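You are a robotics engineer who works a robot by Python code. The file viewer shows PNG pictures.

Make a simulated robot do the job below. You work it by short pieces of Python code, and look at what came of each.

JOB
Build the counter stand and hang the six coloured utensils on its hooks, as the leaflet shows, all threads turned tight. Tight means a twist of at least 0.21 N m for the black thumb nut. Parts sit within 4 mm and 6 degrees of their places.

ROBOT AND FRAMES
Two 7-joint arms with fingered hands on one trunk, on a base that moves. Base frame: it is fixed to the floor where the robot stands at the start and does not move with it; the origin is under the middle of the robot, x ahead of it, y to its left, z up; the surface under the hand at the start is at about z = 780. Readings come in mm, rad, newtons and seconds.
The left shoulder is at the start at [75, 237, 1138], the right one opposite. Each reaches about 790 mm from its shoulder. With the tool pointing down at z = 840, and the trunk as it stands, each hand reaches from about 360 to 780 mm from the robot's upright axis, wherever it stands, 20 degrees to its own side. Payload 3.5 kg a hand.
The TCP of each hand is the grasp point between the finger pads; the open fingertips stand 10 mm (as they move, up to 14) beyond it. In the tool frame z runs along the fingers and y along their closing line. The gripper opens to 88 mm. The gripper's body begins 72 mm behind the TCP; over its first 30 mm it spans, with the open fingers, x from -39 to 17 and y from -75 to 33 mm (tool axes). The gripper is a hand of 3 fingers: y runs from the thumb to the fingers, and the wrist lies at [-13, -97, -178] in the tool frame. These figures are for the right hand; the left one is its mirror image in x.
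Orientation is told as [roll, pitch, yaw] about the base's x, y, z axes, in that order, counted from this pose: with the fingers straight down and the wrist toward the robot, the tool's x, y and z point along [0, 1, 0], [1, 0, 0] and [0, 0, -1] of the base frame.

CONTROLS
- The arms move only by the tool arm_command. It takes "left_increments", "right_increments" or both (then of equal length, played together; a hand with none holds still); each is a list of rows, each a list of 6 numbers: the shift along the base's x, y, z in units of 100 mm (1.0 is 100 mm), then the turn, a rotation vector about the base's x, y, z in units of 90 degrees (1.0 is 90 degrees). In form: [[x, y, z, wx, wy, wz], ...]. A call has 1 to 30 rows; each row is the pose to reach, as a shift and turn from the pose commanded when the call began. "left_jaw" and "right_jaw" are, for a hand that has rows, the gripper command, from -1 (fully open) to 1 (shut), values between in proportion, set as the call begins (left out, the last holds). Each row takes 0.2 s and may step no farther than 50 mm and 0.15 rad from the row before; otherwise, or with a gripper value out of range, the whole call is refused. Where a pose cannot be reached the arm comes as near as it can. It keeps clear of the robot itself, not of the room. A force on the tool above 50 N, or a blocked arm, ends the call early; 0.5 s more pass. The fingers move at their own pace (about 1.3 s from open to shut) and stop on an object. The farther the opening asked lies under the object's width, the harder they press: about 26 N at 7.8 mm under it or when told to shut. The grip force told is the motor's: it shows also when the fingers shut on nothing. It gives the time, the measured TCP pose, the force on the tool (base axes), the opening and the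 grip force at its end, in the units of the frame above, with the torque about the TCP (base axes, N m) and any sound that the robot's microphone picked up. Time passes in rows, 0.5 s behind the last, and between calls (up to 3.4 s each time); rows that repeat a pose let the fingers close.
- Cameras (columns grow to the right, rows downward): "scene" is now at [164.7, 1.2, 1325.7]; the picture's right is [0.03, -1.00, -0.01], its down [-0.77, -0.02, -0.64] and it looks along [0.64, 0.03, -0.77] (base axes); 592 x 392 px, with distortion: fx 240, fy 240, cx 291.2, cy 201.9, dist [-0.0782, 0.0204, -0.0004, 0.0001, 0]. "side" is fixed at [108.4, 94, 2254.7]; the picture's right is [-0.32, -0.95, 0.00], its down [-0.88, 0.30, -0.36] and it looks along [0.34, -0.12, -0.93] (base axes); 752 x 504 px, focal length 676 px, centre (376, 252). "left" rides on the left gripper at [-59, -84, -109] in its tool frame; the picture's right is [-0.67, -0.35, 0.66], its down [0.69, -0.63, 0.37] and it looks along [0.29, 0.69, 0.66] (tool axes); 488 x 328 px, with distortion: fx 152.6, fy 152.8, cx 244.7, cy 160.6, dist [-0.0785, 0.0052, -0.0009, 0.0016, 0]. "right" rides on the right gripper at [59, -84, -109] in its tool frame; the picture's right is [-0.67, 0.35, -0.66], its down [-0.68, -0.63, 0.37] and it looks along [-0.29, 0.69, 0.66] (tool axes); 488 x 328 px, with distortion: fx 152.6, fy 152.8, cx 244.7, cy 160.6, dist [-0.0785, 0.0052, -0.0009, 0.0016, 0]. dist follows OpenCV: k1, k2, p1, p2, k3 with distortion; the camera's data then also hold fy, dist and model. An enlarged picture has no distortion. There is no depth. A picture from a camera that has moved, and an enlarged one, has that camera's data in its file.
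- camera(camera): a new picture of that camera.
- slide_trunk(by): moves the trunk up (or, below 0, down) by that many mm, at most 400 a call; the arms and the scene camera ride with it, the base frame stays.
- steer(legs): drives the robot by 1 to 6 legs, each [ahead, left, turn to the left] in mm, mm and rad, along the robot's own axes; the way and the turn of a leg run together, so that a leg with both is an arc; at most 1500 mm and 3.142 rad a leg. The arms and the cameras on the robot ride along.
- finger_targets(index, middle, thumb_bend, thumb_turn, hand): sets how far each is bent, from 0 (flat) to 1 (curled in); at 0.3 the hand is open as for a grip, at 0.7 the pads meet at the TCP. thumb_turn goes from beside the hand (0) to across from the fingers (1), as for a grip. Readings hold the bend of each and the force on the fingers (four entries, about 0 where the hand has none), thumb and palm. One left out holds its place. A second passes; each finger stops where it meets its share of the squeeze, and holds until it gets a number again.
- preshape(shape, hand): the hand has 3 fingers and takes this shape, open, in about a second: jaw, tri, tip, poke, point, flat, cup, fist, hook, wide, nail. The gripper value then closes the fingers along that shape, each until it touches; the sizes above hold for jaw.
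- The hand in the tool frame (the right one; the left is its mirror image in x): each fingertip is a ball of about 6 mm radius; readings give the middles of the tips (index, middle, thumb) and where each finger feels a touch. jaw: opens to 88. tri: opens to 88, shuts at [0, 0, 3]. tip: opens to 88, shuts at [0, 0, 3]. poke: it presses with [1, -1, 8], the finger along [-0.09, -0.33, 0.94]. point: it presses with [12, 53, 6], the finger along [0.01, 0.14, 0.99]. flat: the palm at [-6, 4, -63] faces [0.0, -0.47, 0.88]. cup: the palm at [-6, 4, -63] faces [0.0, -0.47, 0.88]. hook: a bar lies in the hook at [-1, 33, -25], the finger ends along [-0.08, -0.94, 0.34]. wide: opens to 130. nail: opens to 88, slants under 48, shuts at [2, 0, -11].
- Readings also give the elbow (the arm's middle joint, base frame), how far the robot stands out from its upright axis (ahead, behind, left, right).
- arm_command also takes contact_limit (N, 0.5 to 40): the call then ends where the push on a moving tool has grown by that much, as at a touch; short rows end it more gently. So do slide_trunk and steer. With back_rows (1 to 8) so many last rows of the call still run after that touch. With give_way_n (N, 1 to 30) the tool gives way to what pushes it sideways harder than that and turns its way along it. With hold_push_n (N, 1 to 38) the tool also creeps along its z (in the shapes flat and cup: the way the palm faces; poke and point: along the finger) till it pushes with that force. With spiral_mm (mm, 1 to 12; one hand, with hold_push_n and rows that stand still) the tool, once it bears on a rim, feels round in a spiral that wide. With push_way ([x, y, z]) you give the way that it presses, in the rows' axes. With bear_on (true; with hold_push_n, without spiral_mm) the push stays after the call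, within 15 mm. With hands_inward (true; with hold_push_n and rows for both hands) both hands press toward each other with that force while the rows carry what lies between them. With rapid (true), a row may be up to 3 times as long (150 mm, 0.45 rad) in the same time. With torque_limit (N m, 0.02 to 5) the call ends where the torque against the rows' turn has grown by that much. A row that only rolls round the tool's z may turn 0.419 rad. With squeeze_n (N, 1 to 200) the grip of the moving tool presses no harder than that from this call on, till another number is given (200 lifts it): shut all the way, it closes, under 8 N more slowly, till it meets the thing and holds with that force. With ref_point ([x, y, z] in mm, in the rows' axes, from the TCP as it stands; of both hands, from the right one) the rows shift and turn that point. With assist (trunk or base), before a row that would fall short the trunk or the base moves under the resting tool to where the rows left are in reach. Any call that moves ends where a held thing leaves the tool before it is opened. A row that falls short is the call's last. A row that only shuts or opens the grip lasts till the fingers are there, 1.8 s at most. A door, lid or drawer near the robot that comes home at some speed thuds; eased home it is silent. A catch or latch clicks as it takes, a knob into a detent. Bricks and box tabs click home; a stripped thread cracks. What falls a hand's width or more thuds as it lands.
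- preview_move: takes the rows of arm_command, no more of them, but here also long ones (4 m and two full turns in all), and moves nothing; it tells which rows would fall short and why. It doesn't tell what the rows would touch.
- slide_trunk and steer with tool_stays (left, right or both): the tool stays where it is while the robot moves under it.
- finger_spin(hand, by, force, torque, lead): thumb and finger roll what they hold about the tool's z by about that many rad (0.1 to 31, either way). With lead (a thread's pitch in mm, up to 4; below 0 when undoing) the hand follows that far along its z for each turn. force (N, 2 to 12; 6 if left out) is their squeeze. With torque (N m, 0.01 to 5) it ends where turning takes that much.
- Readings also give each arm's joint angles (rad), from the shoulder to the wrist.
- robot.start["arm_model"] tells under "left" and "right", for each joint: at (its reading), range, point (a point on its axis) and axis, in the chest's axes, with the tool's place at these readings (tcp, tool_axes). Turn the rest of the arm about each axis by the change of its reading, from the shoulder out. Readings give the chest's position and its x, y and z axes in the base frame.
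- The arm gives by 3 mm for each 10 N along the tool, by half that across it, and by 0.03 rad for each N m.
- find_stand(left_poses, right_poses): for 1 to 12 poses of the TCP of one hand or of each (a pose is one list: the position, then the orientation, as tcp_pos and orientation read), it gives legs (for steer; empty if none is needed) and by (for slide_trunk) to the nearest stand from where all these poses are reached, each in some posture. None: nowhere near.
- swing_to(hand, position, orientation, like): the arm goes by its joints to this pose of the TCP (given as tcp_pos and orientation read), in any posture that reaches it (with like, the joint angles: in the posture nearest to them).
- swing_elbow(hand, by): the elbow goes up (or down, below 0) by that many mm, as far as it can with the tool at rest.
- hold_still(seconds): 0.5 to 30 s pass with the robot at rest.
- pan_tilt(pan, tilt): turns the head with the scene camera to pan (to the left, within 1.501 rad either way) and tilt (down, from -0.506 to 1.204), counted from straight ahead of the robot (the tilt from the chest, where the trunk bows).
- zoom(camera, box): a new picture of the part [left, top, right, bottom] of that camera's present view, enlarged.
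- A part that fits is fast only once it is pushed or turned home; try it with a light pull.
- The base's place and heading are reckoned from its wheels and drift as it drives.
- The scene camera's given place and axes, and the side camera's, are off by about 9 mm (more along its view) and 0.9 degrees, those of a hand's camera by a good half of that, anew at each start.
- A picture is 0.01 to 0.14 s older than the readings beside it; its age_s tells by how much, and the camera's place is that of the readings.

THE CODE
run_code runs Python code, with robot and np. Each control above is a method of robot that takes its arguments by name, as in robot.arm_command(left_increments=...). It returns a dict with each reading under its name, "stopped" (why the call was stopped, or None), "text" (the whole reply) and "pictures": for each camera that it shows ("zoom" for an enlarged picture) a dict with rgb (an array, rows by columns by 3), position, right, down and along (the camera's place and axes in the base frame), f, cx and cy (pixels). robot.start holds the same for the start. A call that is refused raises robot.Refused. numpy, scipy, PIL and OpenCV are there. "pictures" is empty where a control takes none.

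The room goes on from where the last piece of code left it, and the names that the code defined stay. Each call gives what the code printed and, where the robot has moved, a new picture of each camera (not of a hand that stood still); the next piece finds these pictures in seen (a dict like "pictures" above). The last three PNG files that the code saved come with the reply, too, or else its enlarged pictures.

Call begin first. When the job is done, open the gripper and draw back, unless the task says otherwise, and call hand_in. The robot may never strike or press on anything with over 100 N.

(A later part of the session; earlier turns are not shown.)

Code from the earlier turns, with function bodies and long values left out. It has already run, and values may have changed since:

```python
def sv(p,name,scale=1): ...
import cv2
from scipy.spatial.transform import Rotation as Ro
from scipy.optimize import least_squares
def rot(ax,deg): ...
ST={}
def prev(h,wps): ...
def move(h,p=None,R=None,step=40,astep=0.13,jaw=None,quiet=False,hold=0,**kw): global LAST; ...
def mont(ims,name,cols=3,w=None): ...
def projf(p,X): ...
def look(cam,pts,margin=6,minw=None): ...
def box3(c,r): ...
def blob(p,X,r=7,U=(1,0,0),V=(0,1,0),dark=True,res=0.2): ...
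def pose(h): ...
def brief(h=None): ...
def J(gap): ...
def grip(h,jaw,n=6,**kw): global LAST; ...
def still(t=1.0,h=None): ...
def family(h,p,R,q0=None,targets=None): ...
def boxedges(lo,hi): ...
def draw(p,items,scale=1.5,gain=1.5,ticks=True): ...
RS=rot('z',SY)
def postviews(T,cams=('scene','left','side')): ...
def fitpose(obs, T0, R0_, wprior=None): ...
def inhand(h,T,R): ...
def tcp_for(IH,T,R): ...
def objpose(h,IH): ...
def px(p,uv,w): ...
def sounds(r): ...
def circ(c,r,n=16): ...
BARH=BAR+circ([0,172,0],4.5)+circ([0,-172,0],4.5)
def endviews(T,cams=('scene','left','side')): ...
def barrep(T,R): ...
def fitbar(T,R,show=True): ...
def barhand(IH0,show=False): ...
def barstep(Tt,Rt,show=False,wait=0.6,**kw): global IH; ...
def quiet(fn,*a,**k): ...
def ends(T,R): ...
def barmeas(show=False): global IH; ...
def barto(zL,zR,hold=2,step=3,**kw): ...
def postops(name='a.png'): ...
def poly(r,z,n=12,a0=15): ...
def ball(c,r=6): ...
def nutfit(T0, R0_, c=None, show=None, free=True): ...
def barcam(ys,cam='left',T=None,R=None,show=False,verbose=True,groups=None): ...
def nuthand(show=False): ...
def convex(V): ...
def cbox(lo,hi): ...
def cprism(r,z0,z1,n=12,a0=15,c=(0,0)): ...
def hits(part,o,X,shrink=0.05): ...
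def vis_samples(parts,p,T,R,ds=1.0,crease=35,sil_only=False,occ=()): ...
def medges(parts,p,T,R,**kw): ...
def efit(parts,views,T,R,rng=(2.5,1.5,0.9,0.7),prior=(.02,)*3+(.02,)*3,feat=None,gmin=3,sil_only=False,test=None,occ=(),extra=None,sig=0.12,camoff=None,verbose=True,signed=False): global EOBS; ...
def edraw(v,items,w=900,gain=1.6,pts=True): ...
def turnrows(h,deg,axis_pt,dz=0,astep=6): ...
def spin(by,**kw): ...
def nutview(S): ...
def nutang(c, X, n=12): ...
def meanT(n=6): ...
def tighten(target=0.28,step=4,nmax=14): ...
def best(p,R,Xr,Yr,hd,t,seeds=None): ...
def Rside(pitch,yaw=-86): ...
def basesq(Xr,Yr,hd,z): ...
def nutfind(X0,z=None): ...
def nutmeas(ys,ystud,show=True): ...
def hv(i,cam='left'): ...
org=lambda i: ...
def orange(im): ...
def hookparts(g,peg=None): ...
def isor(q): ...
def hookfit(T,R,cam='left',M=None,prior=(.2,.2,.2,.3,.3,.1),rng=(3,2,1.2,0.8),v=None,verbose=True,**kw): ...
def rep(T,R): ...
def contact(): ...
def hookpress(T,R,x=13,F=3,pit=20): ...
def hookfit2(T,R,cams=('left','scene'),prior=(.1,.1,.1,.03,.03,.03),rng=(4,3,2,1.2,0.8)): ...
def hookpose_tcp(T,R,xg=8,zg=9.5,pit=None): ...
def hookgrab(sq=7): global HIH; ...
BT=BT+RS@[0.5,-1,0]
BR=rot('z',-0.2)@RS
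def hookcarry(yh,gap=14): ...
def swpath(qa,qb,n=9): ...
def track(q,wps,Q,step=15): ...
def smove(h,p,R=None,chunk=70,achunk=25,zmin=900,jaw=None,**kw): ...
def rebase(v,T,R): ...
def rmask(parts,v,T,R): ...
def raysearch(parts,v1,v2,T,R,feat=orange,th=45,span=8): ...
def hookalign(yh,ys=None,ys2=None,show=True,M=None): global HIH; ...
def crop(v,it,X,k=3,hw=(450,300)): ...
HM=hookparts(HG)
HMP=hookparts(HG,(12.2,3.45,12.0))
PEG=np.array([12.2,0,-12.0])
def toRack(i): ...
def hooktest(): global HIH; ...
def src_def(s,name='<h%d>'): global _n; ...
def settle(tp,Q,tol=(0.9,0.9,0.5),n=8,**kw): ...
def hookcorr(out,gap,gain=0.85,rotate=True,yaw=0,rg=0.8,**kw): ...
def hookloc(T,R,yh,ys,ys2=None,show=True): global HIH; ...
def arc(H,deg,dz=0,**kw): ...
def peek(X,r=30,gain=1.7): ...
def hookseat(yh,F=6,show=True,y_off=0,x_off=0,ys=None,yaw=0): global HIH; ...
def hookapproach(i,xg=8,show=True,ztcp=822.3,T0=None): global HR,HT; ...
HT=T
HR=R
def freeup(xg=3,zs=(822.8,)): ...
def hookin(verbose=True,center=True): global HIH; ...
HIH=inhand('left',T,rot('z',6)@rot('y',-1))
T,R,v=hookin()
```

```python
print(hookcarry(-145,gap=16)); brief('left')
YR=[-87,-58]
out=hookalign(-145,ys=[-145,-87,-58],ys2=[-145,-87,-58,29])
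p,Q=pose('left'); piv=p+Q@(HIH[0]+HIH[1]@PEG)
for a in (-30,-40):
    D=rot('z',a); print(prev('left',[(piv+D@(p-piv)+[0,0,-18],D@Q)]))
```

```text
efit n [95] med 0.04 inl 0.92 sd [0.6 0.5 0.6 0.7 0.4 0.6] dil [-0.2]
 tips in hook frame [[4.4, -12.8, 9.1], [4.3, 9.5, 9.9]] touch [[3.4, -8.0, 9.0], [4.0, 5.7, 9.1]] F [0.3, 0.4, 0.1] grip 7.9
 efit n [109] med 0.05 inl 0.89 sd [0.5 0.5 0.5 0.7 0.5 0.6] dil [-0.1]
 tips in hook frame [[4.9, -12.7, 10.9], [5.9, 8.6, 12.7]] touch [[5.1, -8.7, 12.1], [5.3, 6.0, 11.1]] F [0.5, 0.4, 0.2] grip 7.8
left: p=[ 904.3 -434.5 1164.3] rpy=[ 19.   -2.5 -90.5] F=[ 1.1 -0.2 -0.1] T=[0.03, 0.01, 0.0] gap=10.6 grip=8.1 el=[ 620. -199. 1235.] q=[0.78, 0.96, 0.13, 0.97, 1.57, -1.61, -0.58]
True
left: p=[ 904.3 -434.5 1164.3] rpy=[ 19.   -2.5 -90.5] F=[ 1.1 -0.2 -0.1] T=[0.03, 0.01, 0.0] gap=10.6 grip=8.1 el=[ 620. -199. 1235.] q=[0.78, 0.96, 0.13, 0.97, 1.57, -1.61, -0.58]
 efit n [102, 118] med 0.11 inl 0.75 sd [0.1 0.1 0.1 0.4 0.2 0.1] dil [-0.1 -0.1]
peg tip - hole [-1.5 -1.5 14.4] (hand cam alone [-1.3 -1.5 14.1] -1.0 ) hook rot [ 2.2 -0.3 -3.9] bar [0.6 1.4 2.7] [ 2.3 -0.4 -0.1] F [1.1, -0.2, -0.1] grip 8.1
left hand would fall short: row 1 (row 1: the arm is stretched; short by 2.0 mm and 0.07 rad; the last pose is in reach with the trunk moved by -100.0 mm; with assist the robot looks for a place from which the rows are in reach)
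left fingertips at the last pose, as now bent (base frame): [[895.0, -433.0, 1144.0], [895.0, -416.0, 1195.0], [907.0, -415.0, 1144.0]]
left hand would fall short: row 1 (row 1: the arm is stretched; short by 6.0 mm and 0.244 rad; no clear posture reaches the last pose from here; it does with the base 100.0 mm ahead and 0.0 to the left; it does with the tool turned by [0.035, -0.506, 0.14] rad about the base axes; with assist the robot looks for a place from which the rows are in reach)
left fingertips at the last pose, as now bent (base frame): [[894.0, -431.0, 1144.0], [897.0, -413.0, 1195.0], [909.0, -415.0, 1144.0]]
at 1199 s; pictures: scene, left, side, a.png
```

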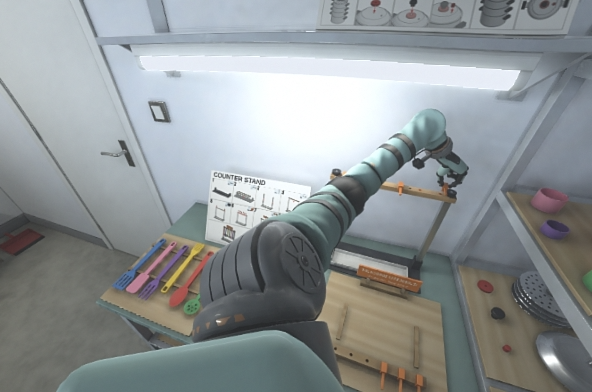

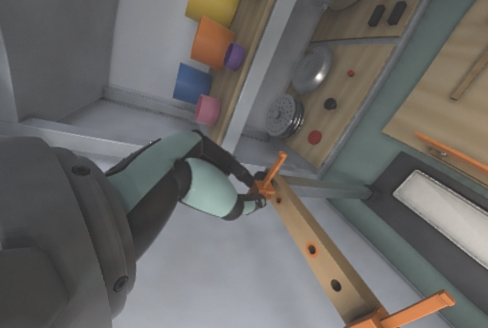

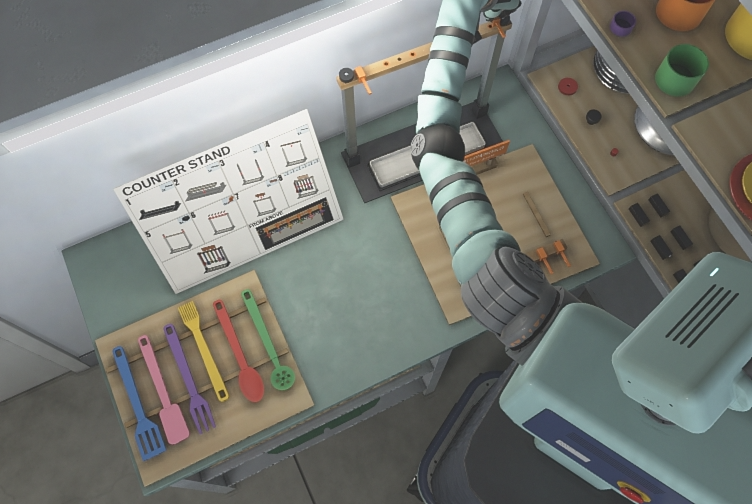

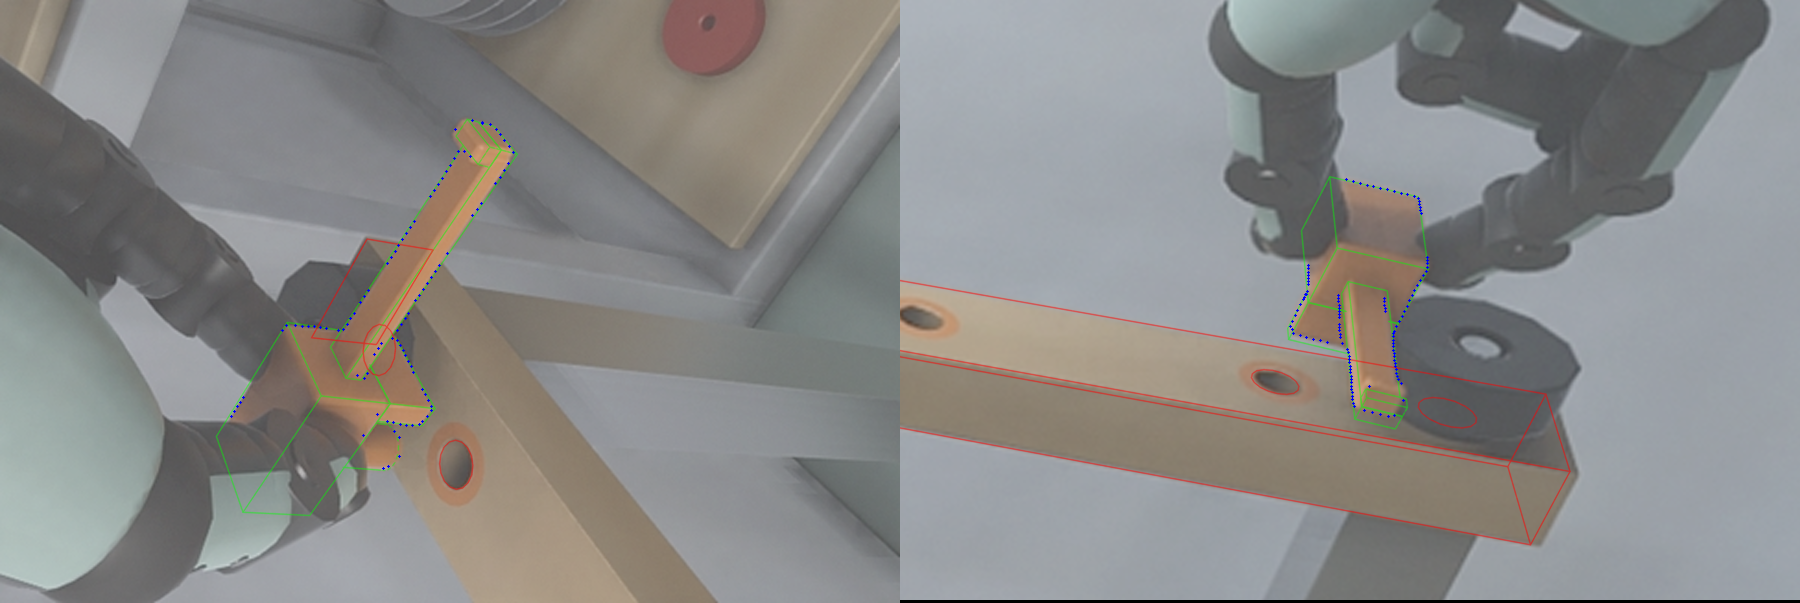

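```python
out=hookalign(-145,ys=[-145,-87,-58],ys2=[-145,-87,-58,29],show=False)
p,Q=pose('left'); piv=p+Q@(HIH[0]+HIH[1]@PEG); D=rot('z',-22-out[1][2]); print(prev('left',[(piv+D@(p-piv)+[0,0,-18],D@Q)]))
hookcorr(out,10,gain=1,yaw=-21,rg=1); brief('left')
out=hookalign(-145,ys=[-145,-87,-58],ys2=[-145,-87,-58,29],show=False)
out=hookalign(-145,ys=[-145,-87,-58],ys2=[-145,-87,-58,29])
```

```text
efit n [109, 117] med 0.10 inl 0.73 sd [0.1 0.1 0.1 0.4 0.2 0.1] dil [-0.1 -0.1]
peg tip - hole [-1.7 -1.5 14.6] (hand cam alone [-1.5 -1.3 14.3] -0.5 ) hook rot [ 1.8 -0.3 -4. ] bar [0.6 1.4 2.7] [ 2.4 -0.4 -0.2] F [1.1, -0.2, -0.1] grip 8.1
every row is in reach
left fingertips at the last pose, as now bent (base frame): [[897.0, -436.0, 1144.0], [893.0, -419.0, 1195.0], [904.0, -415.0, 1144.0]]
left: p=[ 907.  -429.9 1160.8] rpy=[  19.1   -4.4 -107.6] F=[ 0.6  0.9 -0.3] T=[-0.03, 0.0, 0.0] gap=10.6 grip=7.9 el=[ 627. -221. 1268.] q=[0.93, 0.96, 0.17, 0.65, 1.75, -1.79, -0.97]
 efit n [108, 122] med 0.10 inl 0.79 sd [0.1 0.  0.1 0.3 0.1 0.1] dil [-0.1 -0.1]
peg tip - hole [-1.9  0.7 11.2] (hand cam alone [-0.7 -1.7  7.7] -3.5 ) hook rot [ -1.5   3.1 -18.2] bar [0.2 1.4 1.8] [ 0.2 -0.   1. ] F [0.6, 0.9, -0.3] grip 7.9
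 efit n [107, 123] med 0.09 inl 0.81 sd [0.1 0.  0.1 0.3 0.1 0.1] dil [-0.1 -0.1]
peg tip - hole [-1.9  0.7 11.4] (hand cam alone [-1.7  1.2 11.5] -0.5 ) hook rot [ -1.6   2.9 -18.1] bar [0.2 1.4 1.8] [ 0.3 -0.1  1. ] F [0.6, 0.9, -0.3] grip 7.9
at 1201 s; pictures: scene, left, side, a.png
```

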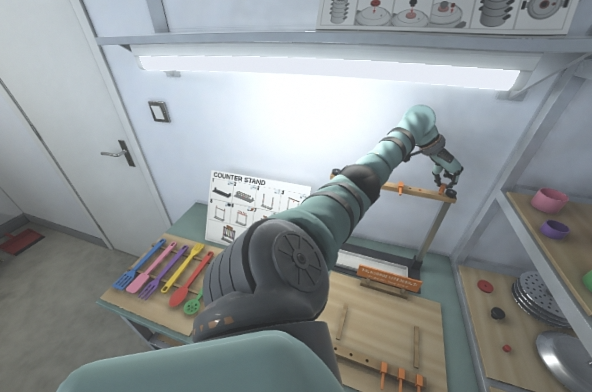

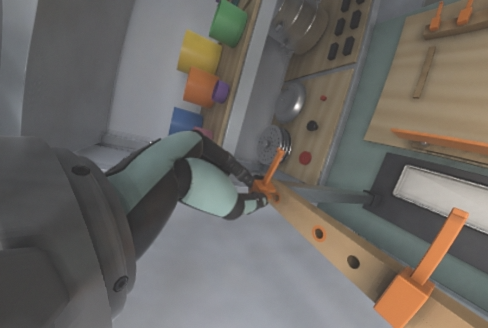

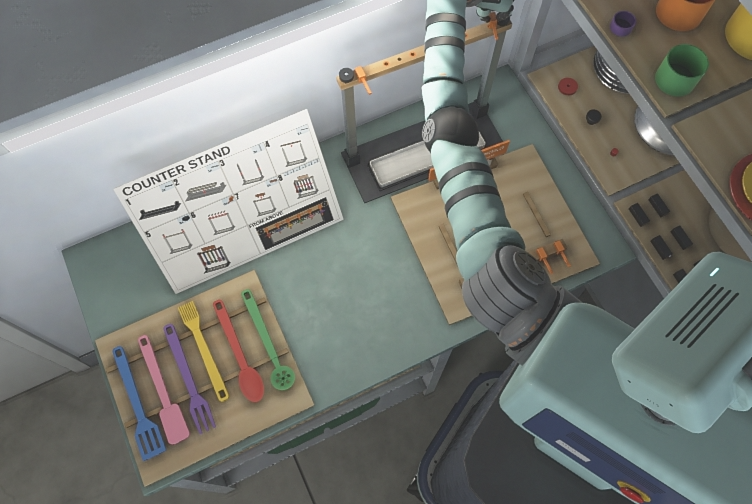

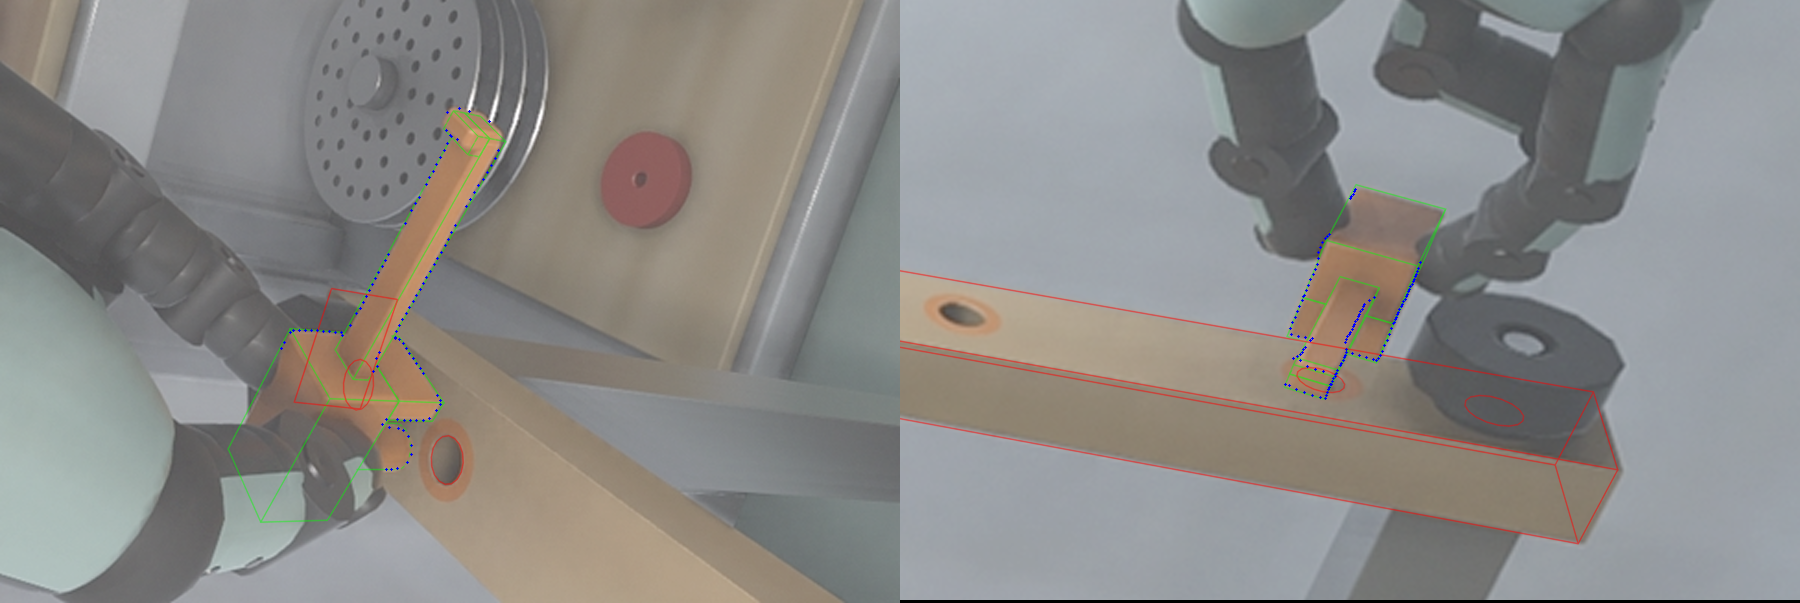

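```python
YS2=[-87,-58,29]
hookcorr(out,6,gain=1,yaw=-21,rg=0.9); out=hookalign(-145,ys=[-145,-87,-58],ys2=YS2,show=False)
hookcorr(out,2.5,yaw=-21); brief('left'); out=hookalign(-145,ys=YR,ys2=YS2)
```

```text
efit n [110, 93] med 0.10 inl 0.79 sd [0.1 0.  0.1 0.4 0.2 0.1] dil [-0.1 -0.1]
peg tip - hole [ 0.7 -0.   6.9] (hand cam alone [1.  0.1 7. ] -0.5 ) hook rot [  0.4  -0.3 -22.1] bar [-0.5 -0.1  0.6] [ 0.  -0.   1.1] F [0.0, 0.4, -0.9] grip 8.0
left: p=[ 907.  -430.  1149.8] rpy=[  21.    -2.5 -109.7] F=[0.4 0.2 0.2] T=[0.0, 0.02, 0.01] gap=10.6 grip=7.8 el=[ 630. -221. 1261.] q=[0.92, 0.95, 0.16, 0.66, 1.72, -1.77, -1.02]
 efit n [78, 6] med 0.05 inl 0.97 sd [0.1 0.2 0.2 0.8 0.3 0.3] dil [-0.2  0.8]
peg tip - hole [-0.6  4.5  5.2] (hand cam alone [1.2 0.1 2.1] -8.0 ) hook rot [  1.9  -0.9 -20.4] bar [-0.8  0.7  1.5] [-92.4  16.8  54. ] F [0.4, 0.2, 0.2] grip 7.8
at 1203 s; pictures: scene, left, side, a.png
```

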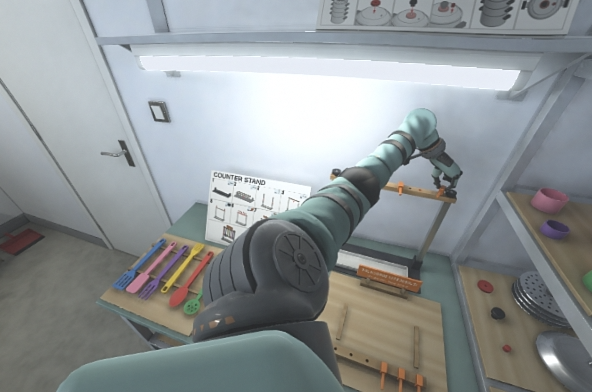

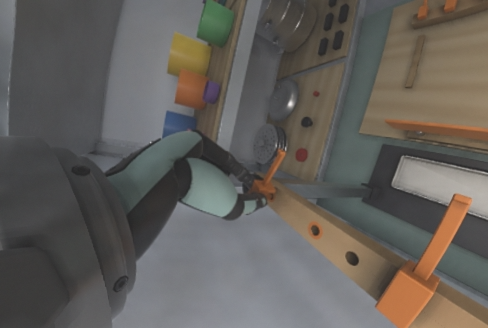

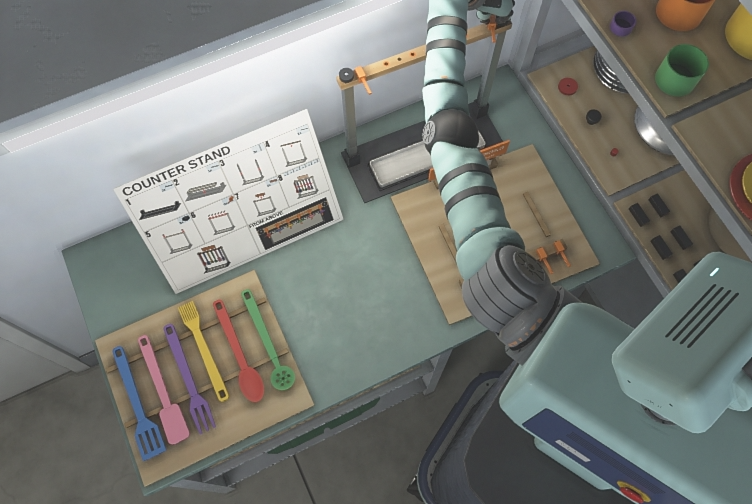

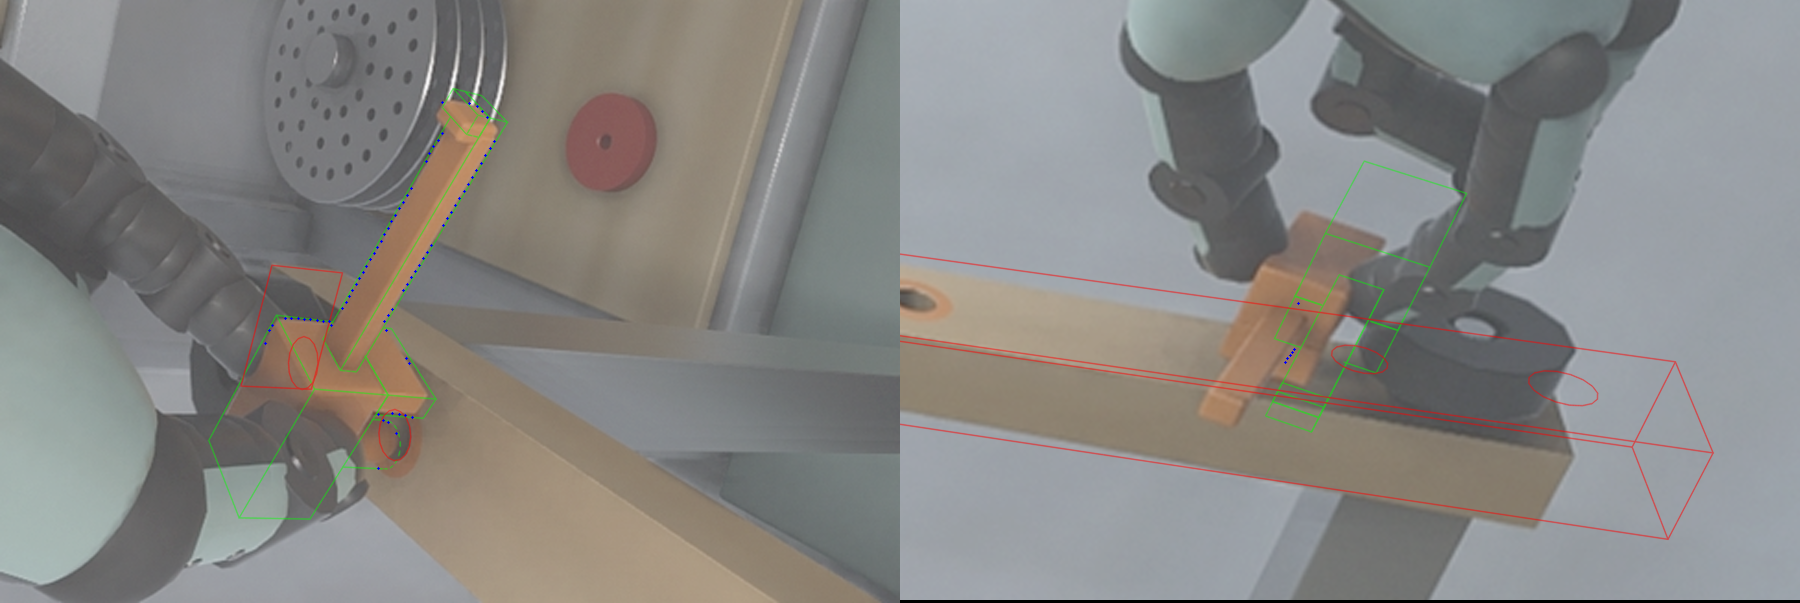

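```python
from scipy.ndimage import map_coordinates
def edgeobs(v,T,R,pts,dirs,rng=1.2,gmin=4):
    im=cv2.GaussianBlur(np.asarray(v['rgb']).astype(np.float32),(0,0),0.8); Hh,Ww=im.shape[:2]; out=[]
    for X,dv in zip(pts,dirs):
        Xw=T+R@X; u=projf(v,Xw)[0]; t=projf(v,Xw+R@dv)[0]-u; t/=np.linalg.norm(t); n=np.array([-t[1],t[0]]); sc=v['f']/np.linalg.norm(Xw-v['position'])
        s=np.arange(-rng*sc-1,rng*sc+1.01,0.25); U=u+s[:,None]*n
        if U.min()<2 or U[:,0].max()>Ww-3 or U[:,1].max()>Hh-3: continue
        pr=np.mean([np.stack([map_coordinates(im[...,c],[(U+k*t)[:,1],(U+k*t)[:,0]],order=1) for c in range(3)],1) for k in(-2,-1,0,1,2)],0)
        g=np.linalg.norm(np.gradient(pr,axis=0),axis=1)*4; j=np.argmax(g)
        if g[j]<gmin or j<3 or j>len(g)-4: continue
        wood=lambda c: c[0]>c[2]+12 and c[0]<c[1]*1.32
        if not(wood(pr[0]) or wood(pr[-1])): continue
        w=g[j-3:j+4]-g[j-3:j+4].min()+1e-6; out.append((X,u+(s[j-3:j+4]@w/w.sum())*n,n,sc))
    return out
def barcam(ys,cam='left',T=None,R=None,show=False,verbose=True,groups=None,edges=True):
    T=BT.copy() if T is None else T.copy(); R=BR.copy() if R is None else R.copy()
    groups=groups or [ys]
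    V=[look(cam,[T+R@[x,y,z] for x in(-16,16) for z in (0,-18) for y in (min(g)-25,max(g)+18)],4) for g in groups]
    for it in range(4):
        obs=[]; eo=[]
        for v,g in zip(V,groups):
            for y in g:
                X=T+R@[0,y,0]
                try: uvb,Xb,dia=blob(v,X,r=9 if it==0 else 7,U=R[:,0],V=R[:,1])
                except Exception: continue
                if abs(dia-7.7)<1.1 and np.linalg.norm(Xb-X)<(6 if it==0 else 2): obs.append((v,uvb,np.array([0,y,0.])))
            if edges and it>=1:
                yy=np.arange(max(-187,min(g)-50),min(187,max(g)+50),4.); P=[np.array([x,y,z]) for x,z in((-12,0),(12,0),(-12,-16)) for y in yy]
                eo+=[(v,)+o for o in edgeobs(v,T,R,P,[np.array([0,1.,0])]*len(P),rng=1.6 if it==1 else 0.9)]
        def f(x):
            Rn=Ro.from_rotvec(x[3:6]/100).as_matrix()@R; Tn=T+x[:3]
            return np.concatenate([(projf(v,Tn+Rn@X)[0]-uv)*np.linalg.norm(T+R@X-v['position'])/v['f']/0.15 for v,uv,X in obs]+[[((projf(v,Tn+Rn@X)[0]-u)@n)/sc/0.5 for v,X,u,n,sc in eo]]+[(Tn-BT)*[0.2,0.2,0.3],Ro.from_matrix(BR.T@Rn).as_rotvec()*100*[2,3,1]])
        s_=least_squares(f,np.zeros(6),loss='soft_l1'); T=T+s_.x[:3]; R=Ro.from_rotvec(s_.x[3:]/100).as_matrix()@R
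    global BCINFO; BCINFO=(len(obs),len(eo))
    if verbose or len(obs)==0: print('barcam',cam,[o[2][1] for o in obs],'edges',len(eo),'rms %.2f'%(np.sqrt(np.mean(s_.fun[:-6]**2))),'dT',RS.T@(T-BT),'drot',np.degrees(Ro.from_matrix(BR.T@R).as_rotvec()))
    return T,R,V
barcam(YR); barcam(YR,cam='scene')
T,R,v=hookin(); 
out=hookalign(-145,ys=YR,ys2=YR,show=False); out=hookalign(-145,ys=YR,ys2=YR)
```

```text
barcam left [np.float64(-87.0), np.float64(-58.0)] edges 71 rms 0.50 dT [0.1 0.3 0.3] drot [-0.2 -0.   0. ]
barcam scene [np.float64(-87.0), np.float64(-58.0)] edges 90 rms 0.25 dT [ 4.3 -1.  -1.2] drot [-0. -0. -0.]
 efit n [110] med 0.05 inl 0.89 sd [0.3 0.7 0.6 0.9 0.7 0.6] dil [-0.1]
 efit n [108, 111] med 0.10 inl 0.81 sd [0.1 0.  0.1 0.4 0.2 0.1] dil [-0.1 -0.1]
peg tip - hole [ 0.4 -0.2  2.7] (hand cam alone [1.  0.8 3.1] 0.0 ) hook rot [  0.5  -0.1 -21.4] bar [0.1 0.3 0.3] [ 4.4 -1.  -1.3] F [0.4, 0.2, 0.2] grip 7.8
 efit n [101, 78] med 0.14 inl 0.77 sd [0.1 0.  0.1 0.4 0.2 0.1] dil [-0.1 -0.1]
peg tip - hole [ 0.5 -0.3  2.6] (hand cam alone [1.3 0.4 2.7] 0.0 ) hook rot [  0.5  -0.2 -21.3] bar [0.1 0.3 0.3] [ 4.3 -1.  -1.2] F [0.4, 0.2, 0.2] grip 7.8
at 1203 s; pictures: a.png
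```

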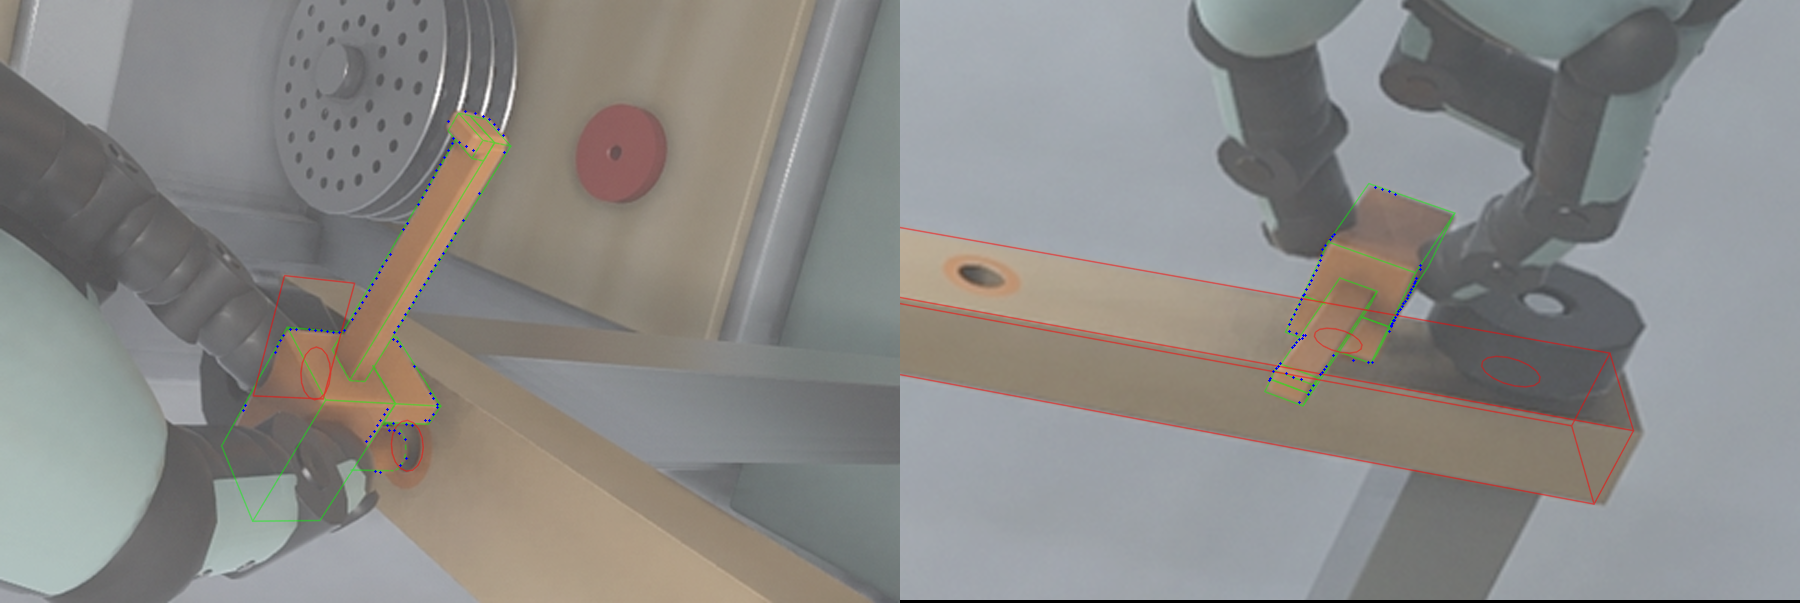

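```python
r=hookcorr(out,-3.2,gain=0.6,rotate=False,step=1.2,contact_limit=2.5); brief('left'); still(0.6,'left')
out=hookalign(-145,ys=YR,ys2=YR)
```

```text
left: p=[ 905.7 -430.2 1144.3] rpy=[  21.    -2.5 -109.7] F=[-0.1 -0.5 -0.2] T=[0.03, 0.0, 0.0] gap=10.6 grip=7.6 el=[ 624. -216. 1259.] q=[0.9, 0.95, 0.16, 0.66, 1.72, -1.76, -1.03]
left meanF [-0.19, -0.04, -0.23] F [-0.3, 0.1, 0.2] T [0.0, 0.03, 0.01] ff [6.9, 0.0, 0.0, 0.0, 6.8, 0.1] touch [[-1.6, 7.5, 3.5], None, [-1.0, -7.3, 2.8]]
 efit n [94, 96] med 0.12 inl 0.81 sd [0.1 0.1 0.1 0.5 0.2 0.1] dil [-0.1 -0.1]
peg tip - hole [-0.3  0.4 -3.5] (hand cam alone [ 0.4  0.9 -3.3] -0.5 ) hook rot [  0.3   0.8 -21.2] bar [ 1.2  0.3 -0.8] [ 4.2 -0.9 -1.1] F [-0.3, 0.1, 0.2] grip 8.1
at 1205 s; pictures: scene, left, side, a.png
```

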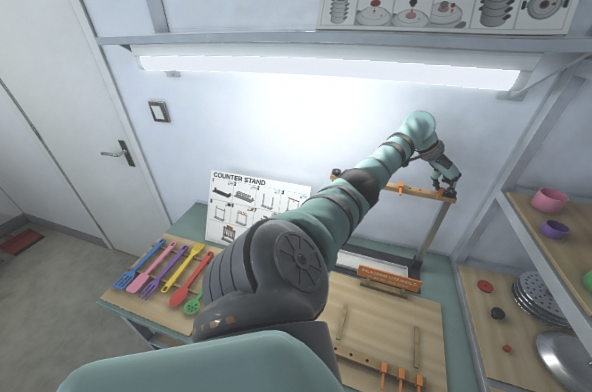

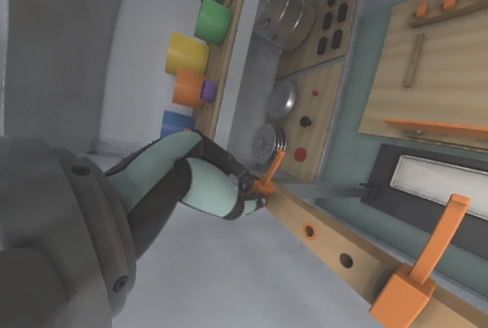

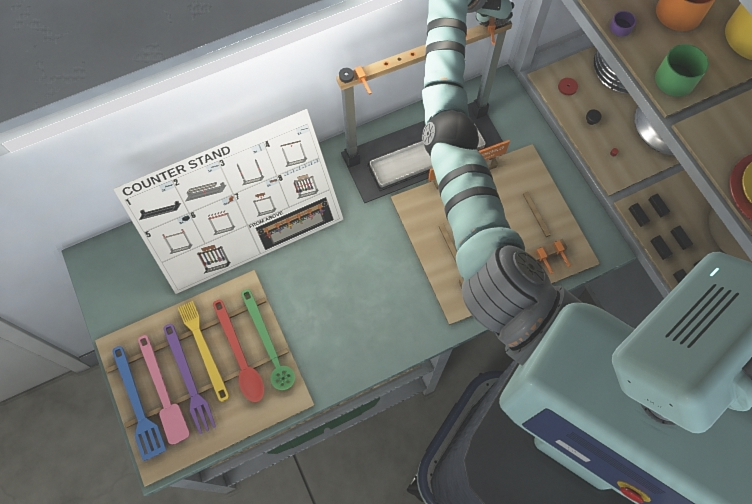

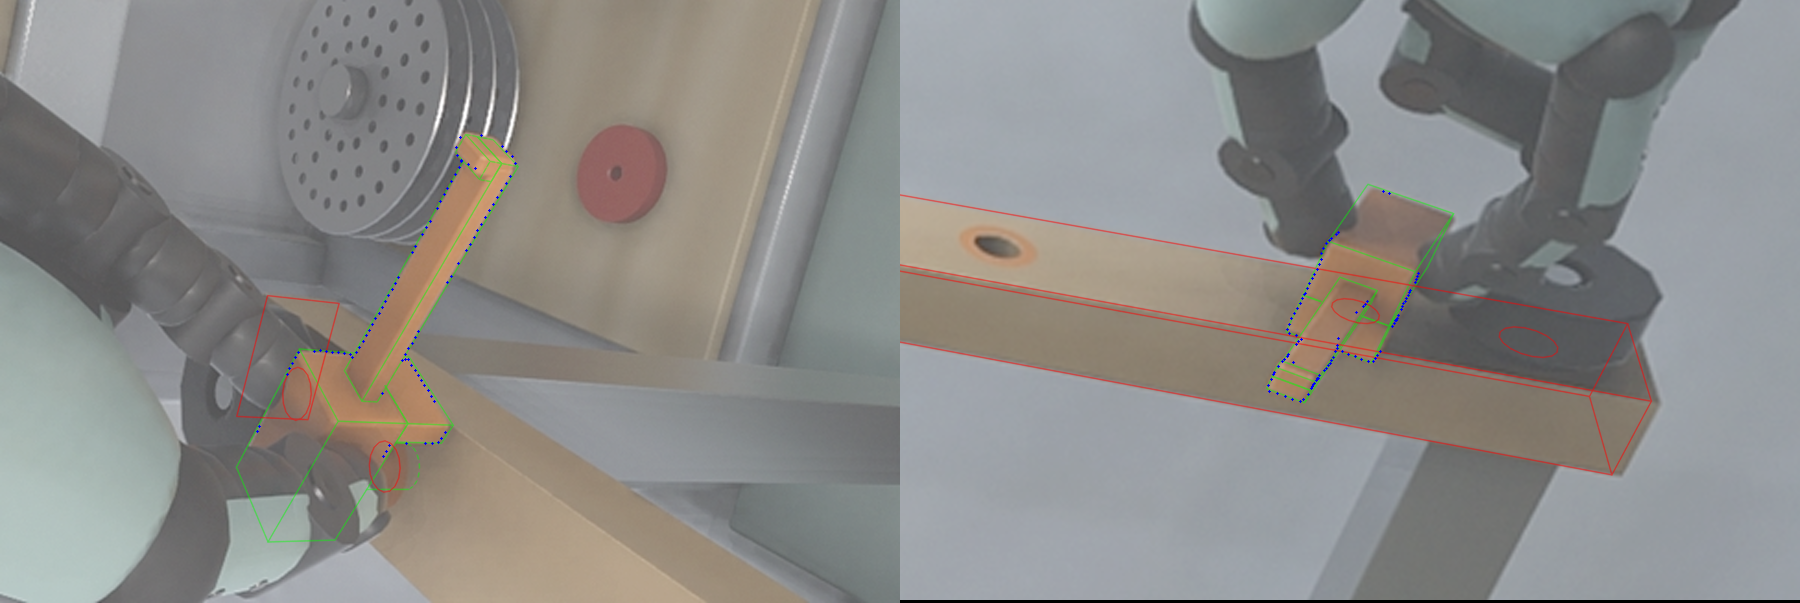

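```python
r=hookcorr(out,-5.0,gain=0,rotate=False,step=0.8,contact_limit=2.5); brief('left'); still(0.6,'left')
out=hookalign(-145,ys=YR,ys2=YR)
```

```text
left: p=[ 908.1 -430.6 1144.8] rpy=[  21.    -2.5 -109.7] F=[-0.3 -0.2  0.3] T=[0.01, 0.01, 0.04] gap=10.6 grip=8.3 el=[ 626. -221. 1259.] q=[0.91, 0.94, 0.16, 0.65, 1.72, -1.75, -1.04]
left meanF [-0.16, 0.05, 0.3] F [-1.0, -0.2, 1.0] T [-0.01, 0.0, 0.0] ff [6.9, 0.1, 0.0, 0.1, 6.9, 0.0] touch [[-1.0, 6.0, 2.9], None, [-1.0, -7.6, 2.7]]
 efit n [94, 106] med 0.12 inl 0.80 sd [0.1 0.1 0.1 0.4 0.2 0.1] dil [-0.1 -0.1]
peg tip - hole [-0.3 -0.1 -4.4] (hand cam alone [ 0.2  0.4 -4.2] 0.0 ) hook rot [  0.2   1.8 -21.3] bar [1.7 0.7 0.1] [ 5.1 -1.  -1.5] F [-1.0, -0.2, 1.0] grip 7.6
at 1206 s; pictures: scene, side, a.png
```

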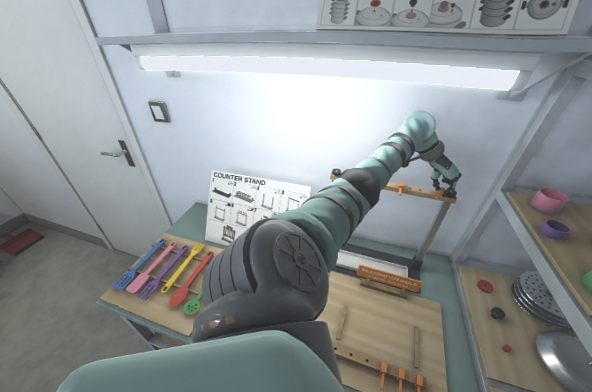

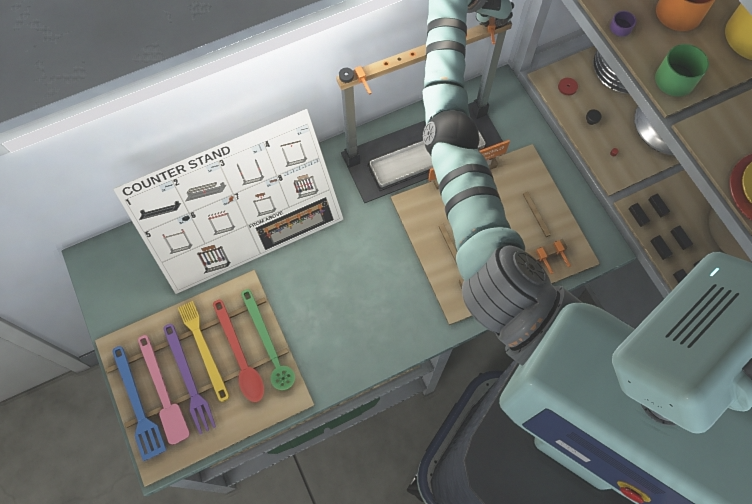

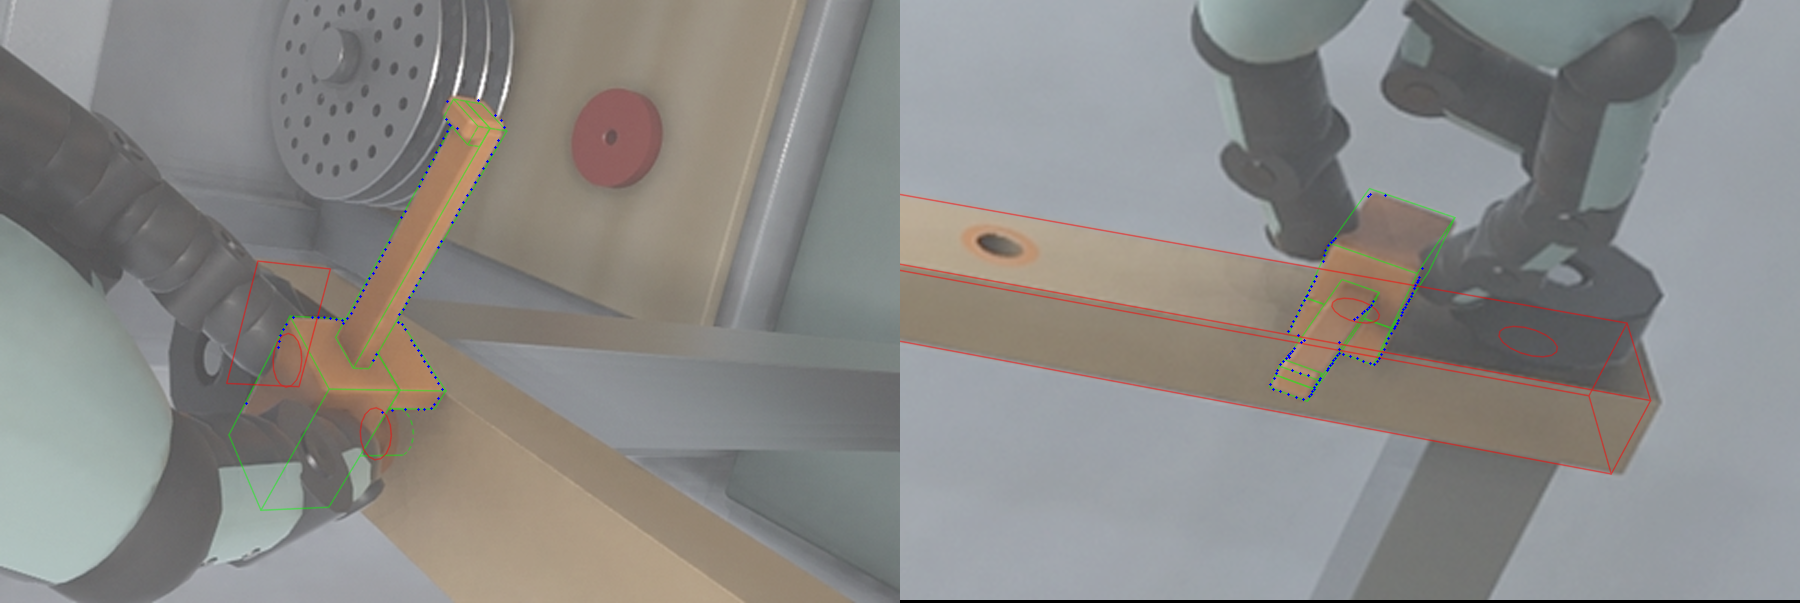

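```python
grip('left',J(15),n=5)
p,Q=pose('left'); Rz=BR@rot('z',-21.3)
out=hookalign(-145,ys=YR,ys2=YR,show=False); Th,Rh=out[2],out[3]
move('left',p+Rz@[-21,0,-1],Q,step=3,contact_limit=2.8)
out=hookloc(Th,Rh,-145,YR)
```

```text
left: p=[ 908.1 -430.4 1144.6] rpy=[  21.    -2.5 -109.7] F=[-0.4 -0.4 -0.3] T=[0.03, 0.02, 0.0] gap=14.0 grip=0.1 el=[ 626. -221. 1259.] q=[0.91, 0.94, 0.16, 0.65, 1.72, -1.75, -1.04]
   tips [[-1.1, 12.5, 3.3], [7.2, -2.5, -48.8], [-1.4, -12.9, 3.1]] ff [0.3, 0.0, 0.0, 0.0, 0.1, 0.0] [('left_touch', [[1.7, 12.4, 5.5], None, None])]
 efit n [114, 85] med 0.11 inl 0.86 sd [0.1 0.1 0.1 0.4 0.2 0.1] dil [-0.2 -0.1]
peg tip - hole [-0.6  0.3 -4.9] (hand cam alone [-0.   0.6 -4.9] -0.5 ) hook rot [  0.5   4.5 -21.3] bar [1.5 0.7 0.2] [ 4.2 -0.9 -1.3] F [-0.4, -0.4, -0.3] grip 0.1
left: p=[ 885.1 -424.8 1142.3] rpy=[  21.1   -2.4 -109.7] F=[-0.7  0.9  0.2] T=[-0.01, 0.01, 0.01] gap=13.1 grip=0.0 el=[ 623. -194. 1230.] q=[0.75, 0.95, 0.19, 0.91, 1.78, -1.78, -0.9]
 efit n [23, 25] med 0.06 inl 0.90 sd [0.2 0.1 0.1 0.9 0.6 0.3] dil [-0.3  0.2]
peg tip - hole [-4.3 -1.2  3.7] (hand cam alone [-5.3 -4.9 -2.7] -3.0 ) hook rot [  3.8 -11.9 -35.4] bar [ 2.7 -0.4 -0.1] [ 4.  -0.9 -1.1] F [-0.7, 0.9, 0.2] grip 0.0
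 tips in hook frame [[-9.7, -15.4, 7.4], [-15.6, 9.2, 4.4]] touch [[-6.6, -14.8, 5.7]] F [-0.7, 0.9, 0.2] grip 0.0
at 1209 s; pictures: scene, left, side, a.png
```

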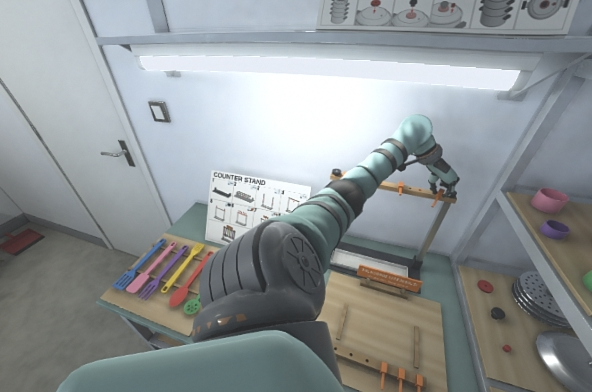

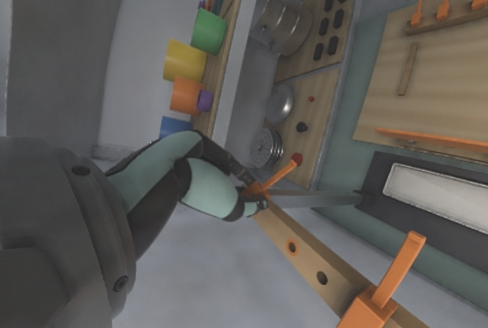

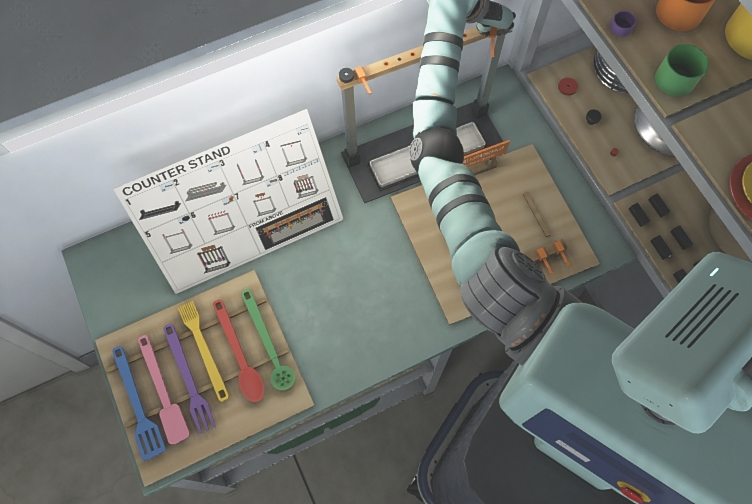

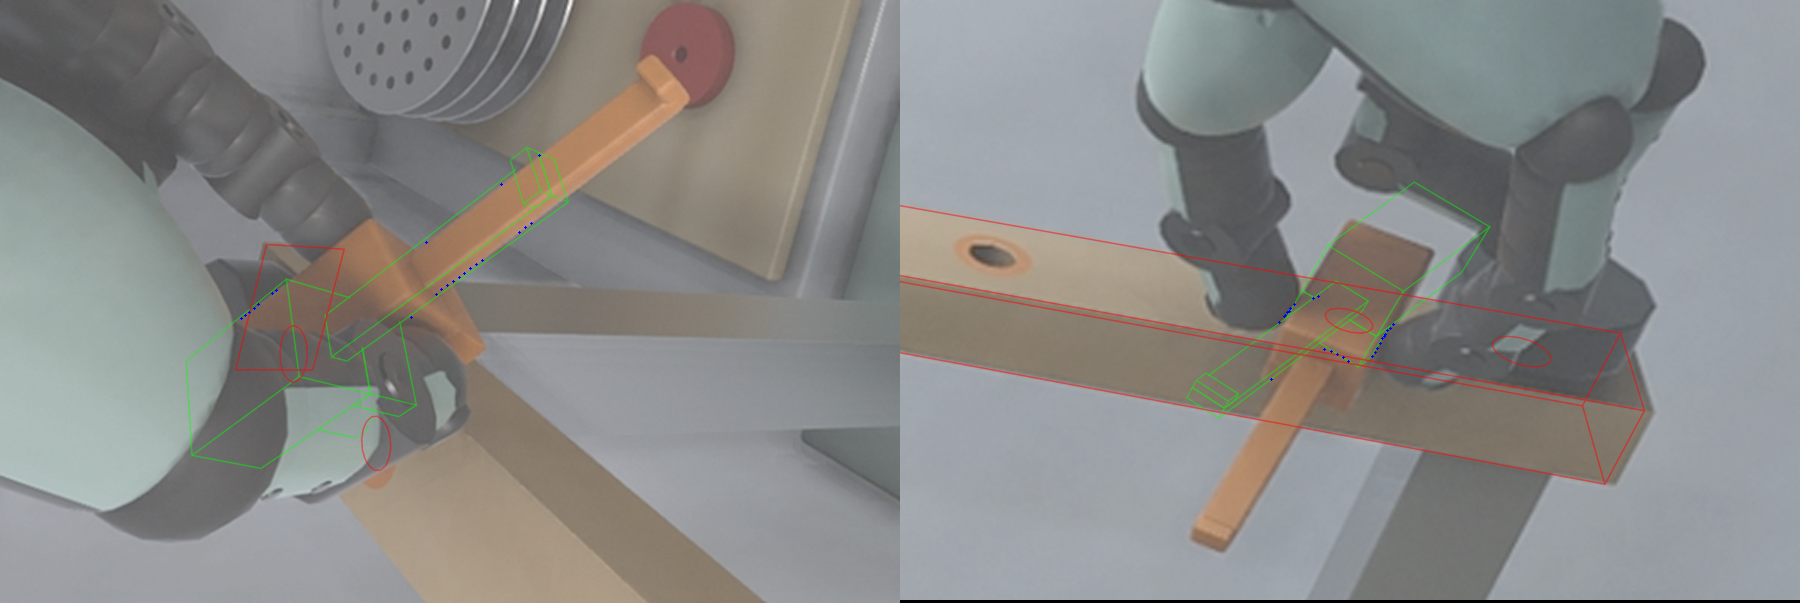

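```python
Tb_,Rb,V=barcam(YR,verbose=False); Ts,Rs,V2=barcam(YR,cam='scene',verbose=False)
H=BT+BR@[0,-145,0]
pts=[H+BR@[x,y,z] for x in(-75,15) for y in(-15,30) for z in(-30,25)]
v1,G=rebase(look('left',pts,4),Tb_,Rb); v2,_=rebase(look('scene',box3(H+[-20,5,0],30)),Ts,Rs)
def score(M,vs,T,R):
    s=0
    for v in vs:
        if 'fmap' not in v: v['fmap']=np.clip((cv2.GaussianBlur(orange(np.asarray(v['rgb']).astype(np.float32)),(0,0),1)-45)/15,-0.3,1)
        s+=v['fmap'][rmask(M,v,T,R)].sum()*(np.linalg.norm(T-v['position'])/v['f'])**2
    return s
from scipy.optimize import minimize
best_=None
for pit in (-15,-25,-35):
  for ya in (-10,-20):
    f=lambda x:-score(HM,[v1,v2],H+BR@x[:3],BR@rot('z',x[3]*2)@rot('y',x[4]*2)@rot('x',x[5]*2))
    x0=np.array([-20,5,6,ya/2,pit/2,0]); s=minimize(f,x0,method='Nelder-Mead',options=dict(initial_simplex=np.vstack([x0,x0+np.eye(6)*3]),maxfev=250))
    if best_ is None or s.fun<best_.fun: best_=s
x=best_.x; T=H+BR@x[:3]; R=BR@rot('z',x[3]*2)@rot('y',x[4]*2)@rot('x',x[5]*2); print(x)
T,R=efit(HM,[v1,v2],T,R,feat=orange,signed=True,sil_only=True,gmin=2,prior=(.1,.1,.1,.03,.03,.03),rng=(3,2,1.2,0.8),test=isor,dil=0.4)
print('origin',BR.T@(T-H),'peg tip',BR.T@(T+R@PEG-H),'ypr',Ro.from_matrix(BR.T@R).as_euler('ZYX',degrees=True))
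HIH=inhand('left',Tb_+G.T@(T-BT),G.T@R); rep(*objpose('left',HIH)); print(ST['left_finger forces'])
it=[(HMP,T,R,(0,255,0)),(BARH+circ([0,-145,0],3.75),BT,BR,(255,0,0))]
mont([edraw(v1,it),edraw(v2,it,w=1776)[290:890,440:1340]],'a.png',2)
```

```text
[-26.5   9.9   6.6 -11.5 -13.7   2.2]
 efit n [107, 144] med 0.07 inl 0.92 sd [0.1 0.  0.1 0.3 0.2 0.2] dil [-0.1 -0.1]
origin [-26.2   9.7   7.4] peg tip [-10.8   3.7   2.8] ypr [-22.6 -28.8   1.6]
 tips in hook frame [[1.4, -12.8, 10.4], [1.1, 12.6, 8.9]] touch [[3.9, -12.9, 7.9]] F [-0.7, 0.9, 0.2] grip 0.0
[0.2, 0.0, 0.0, 0.0, 0.2, 0.1]
at 1209 s; pictures: a.png
```

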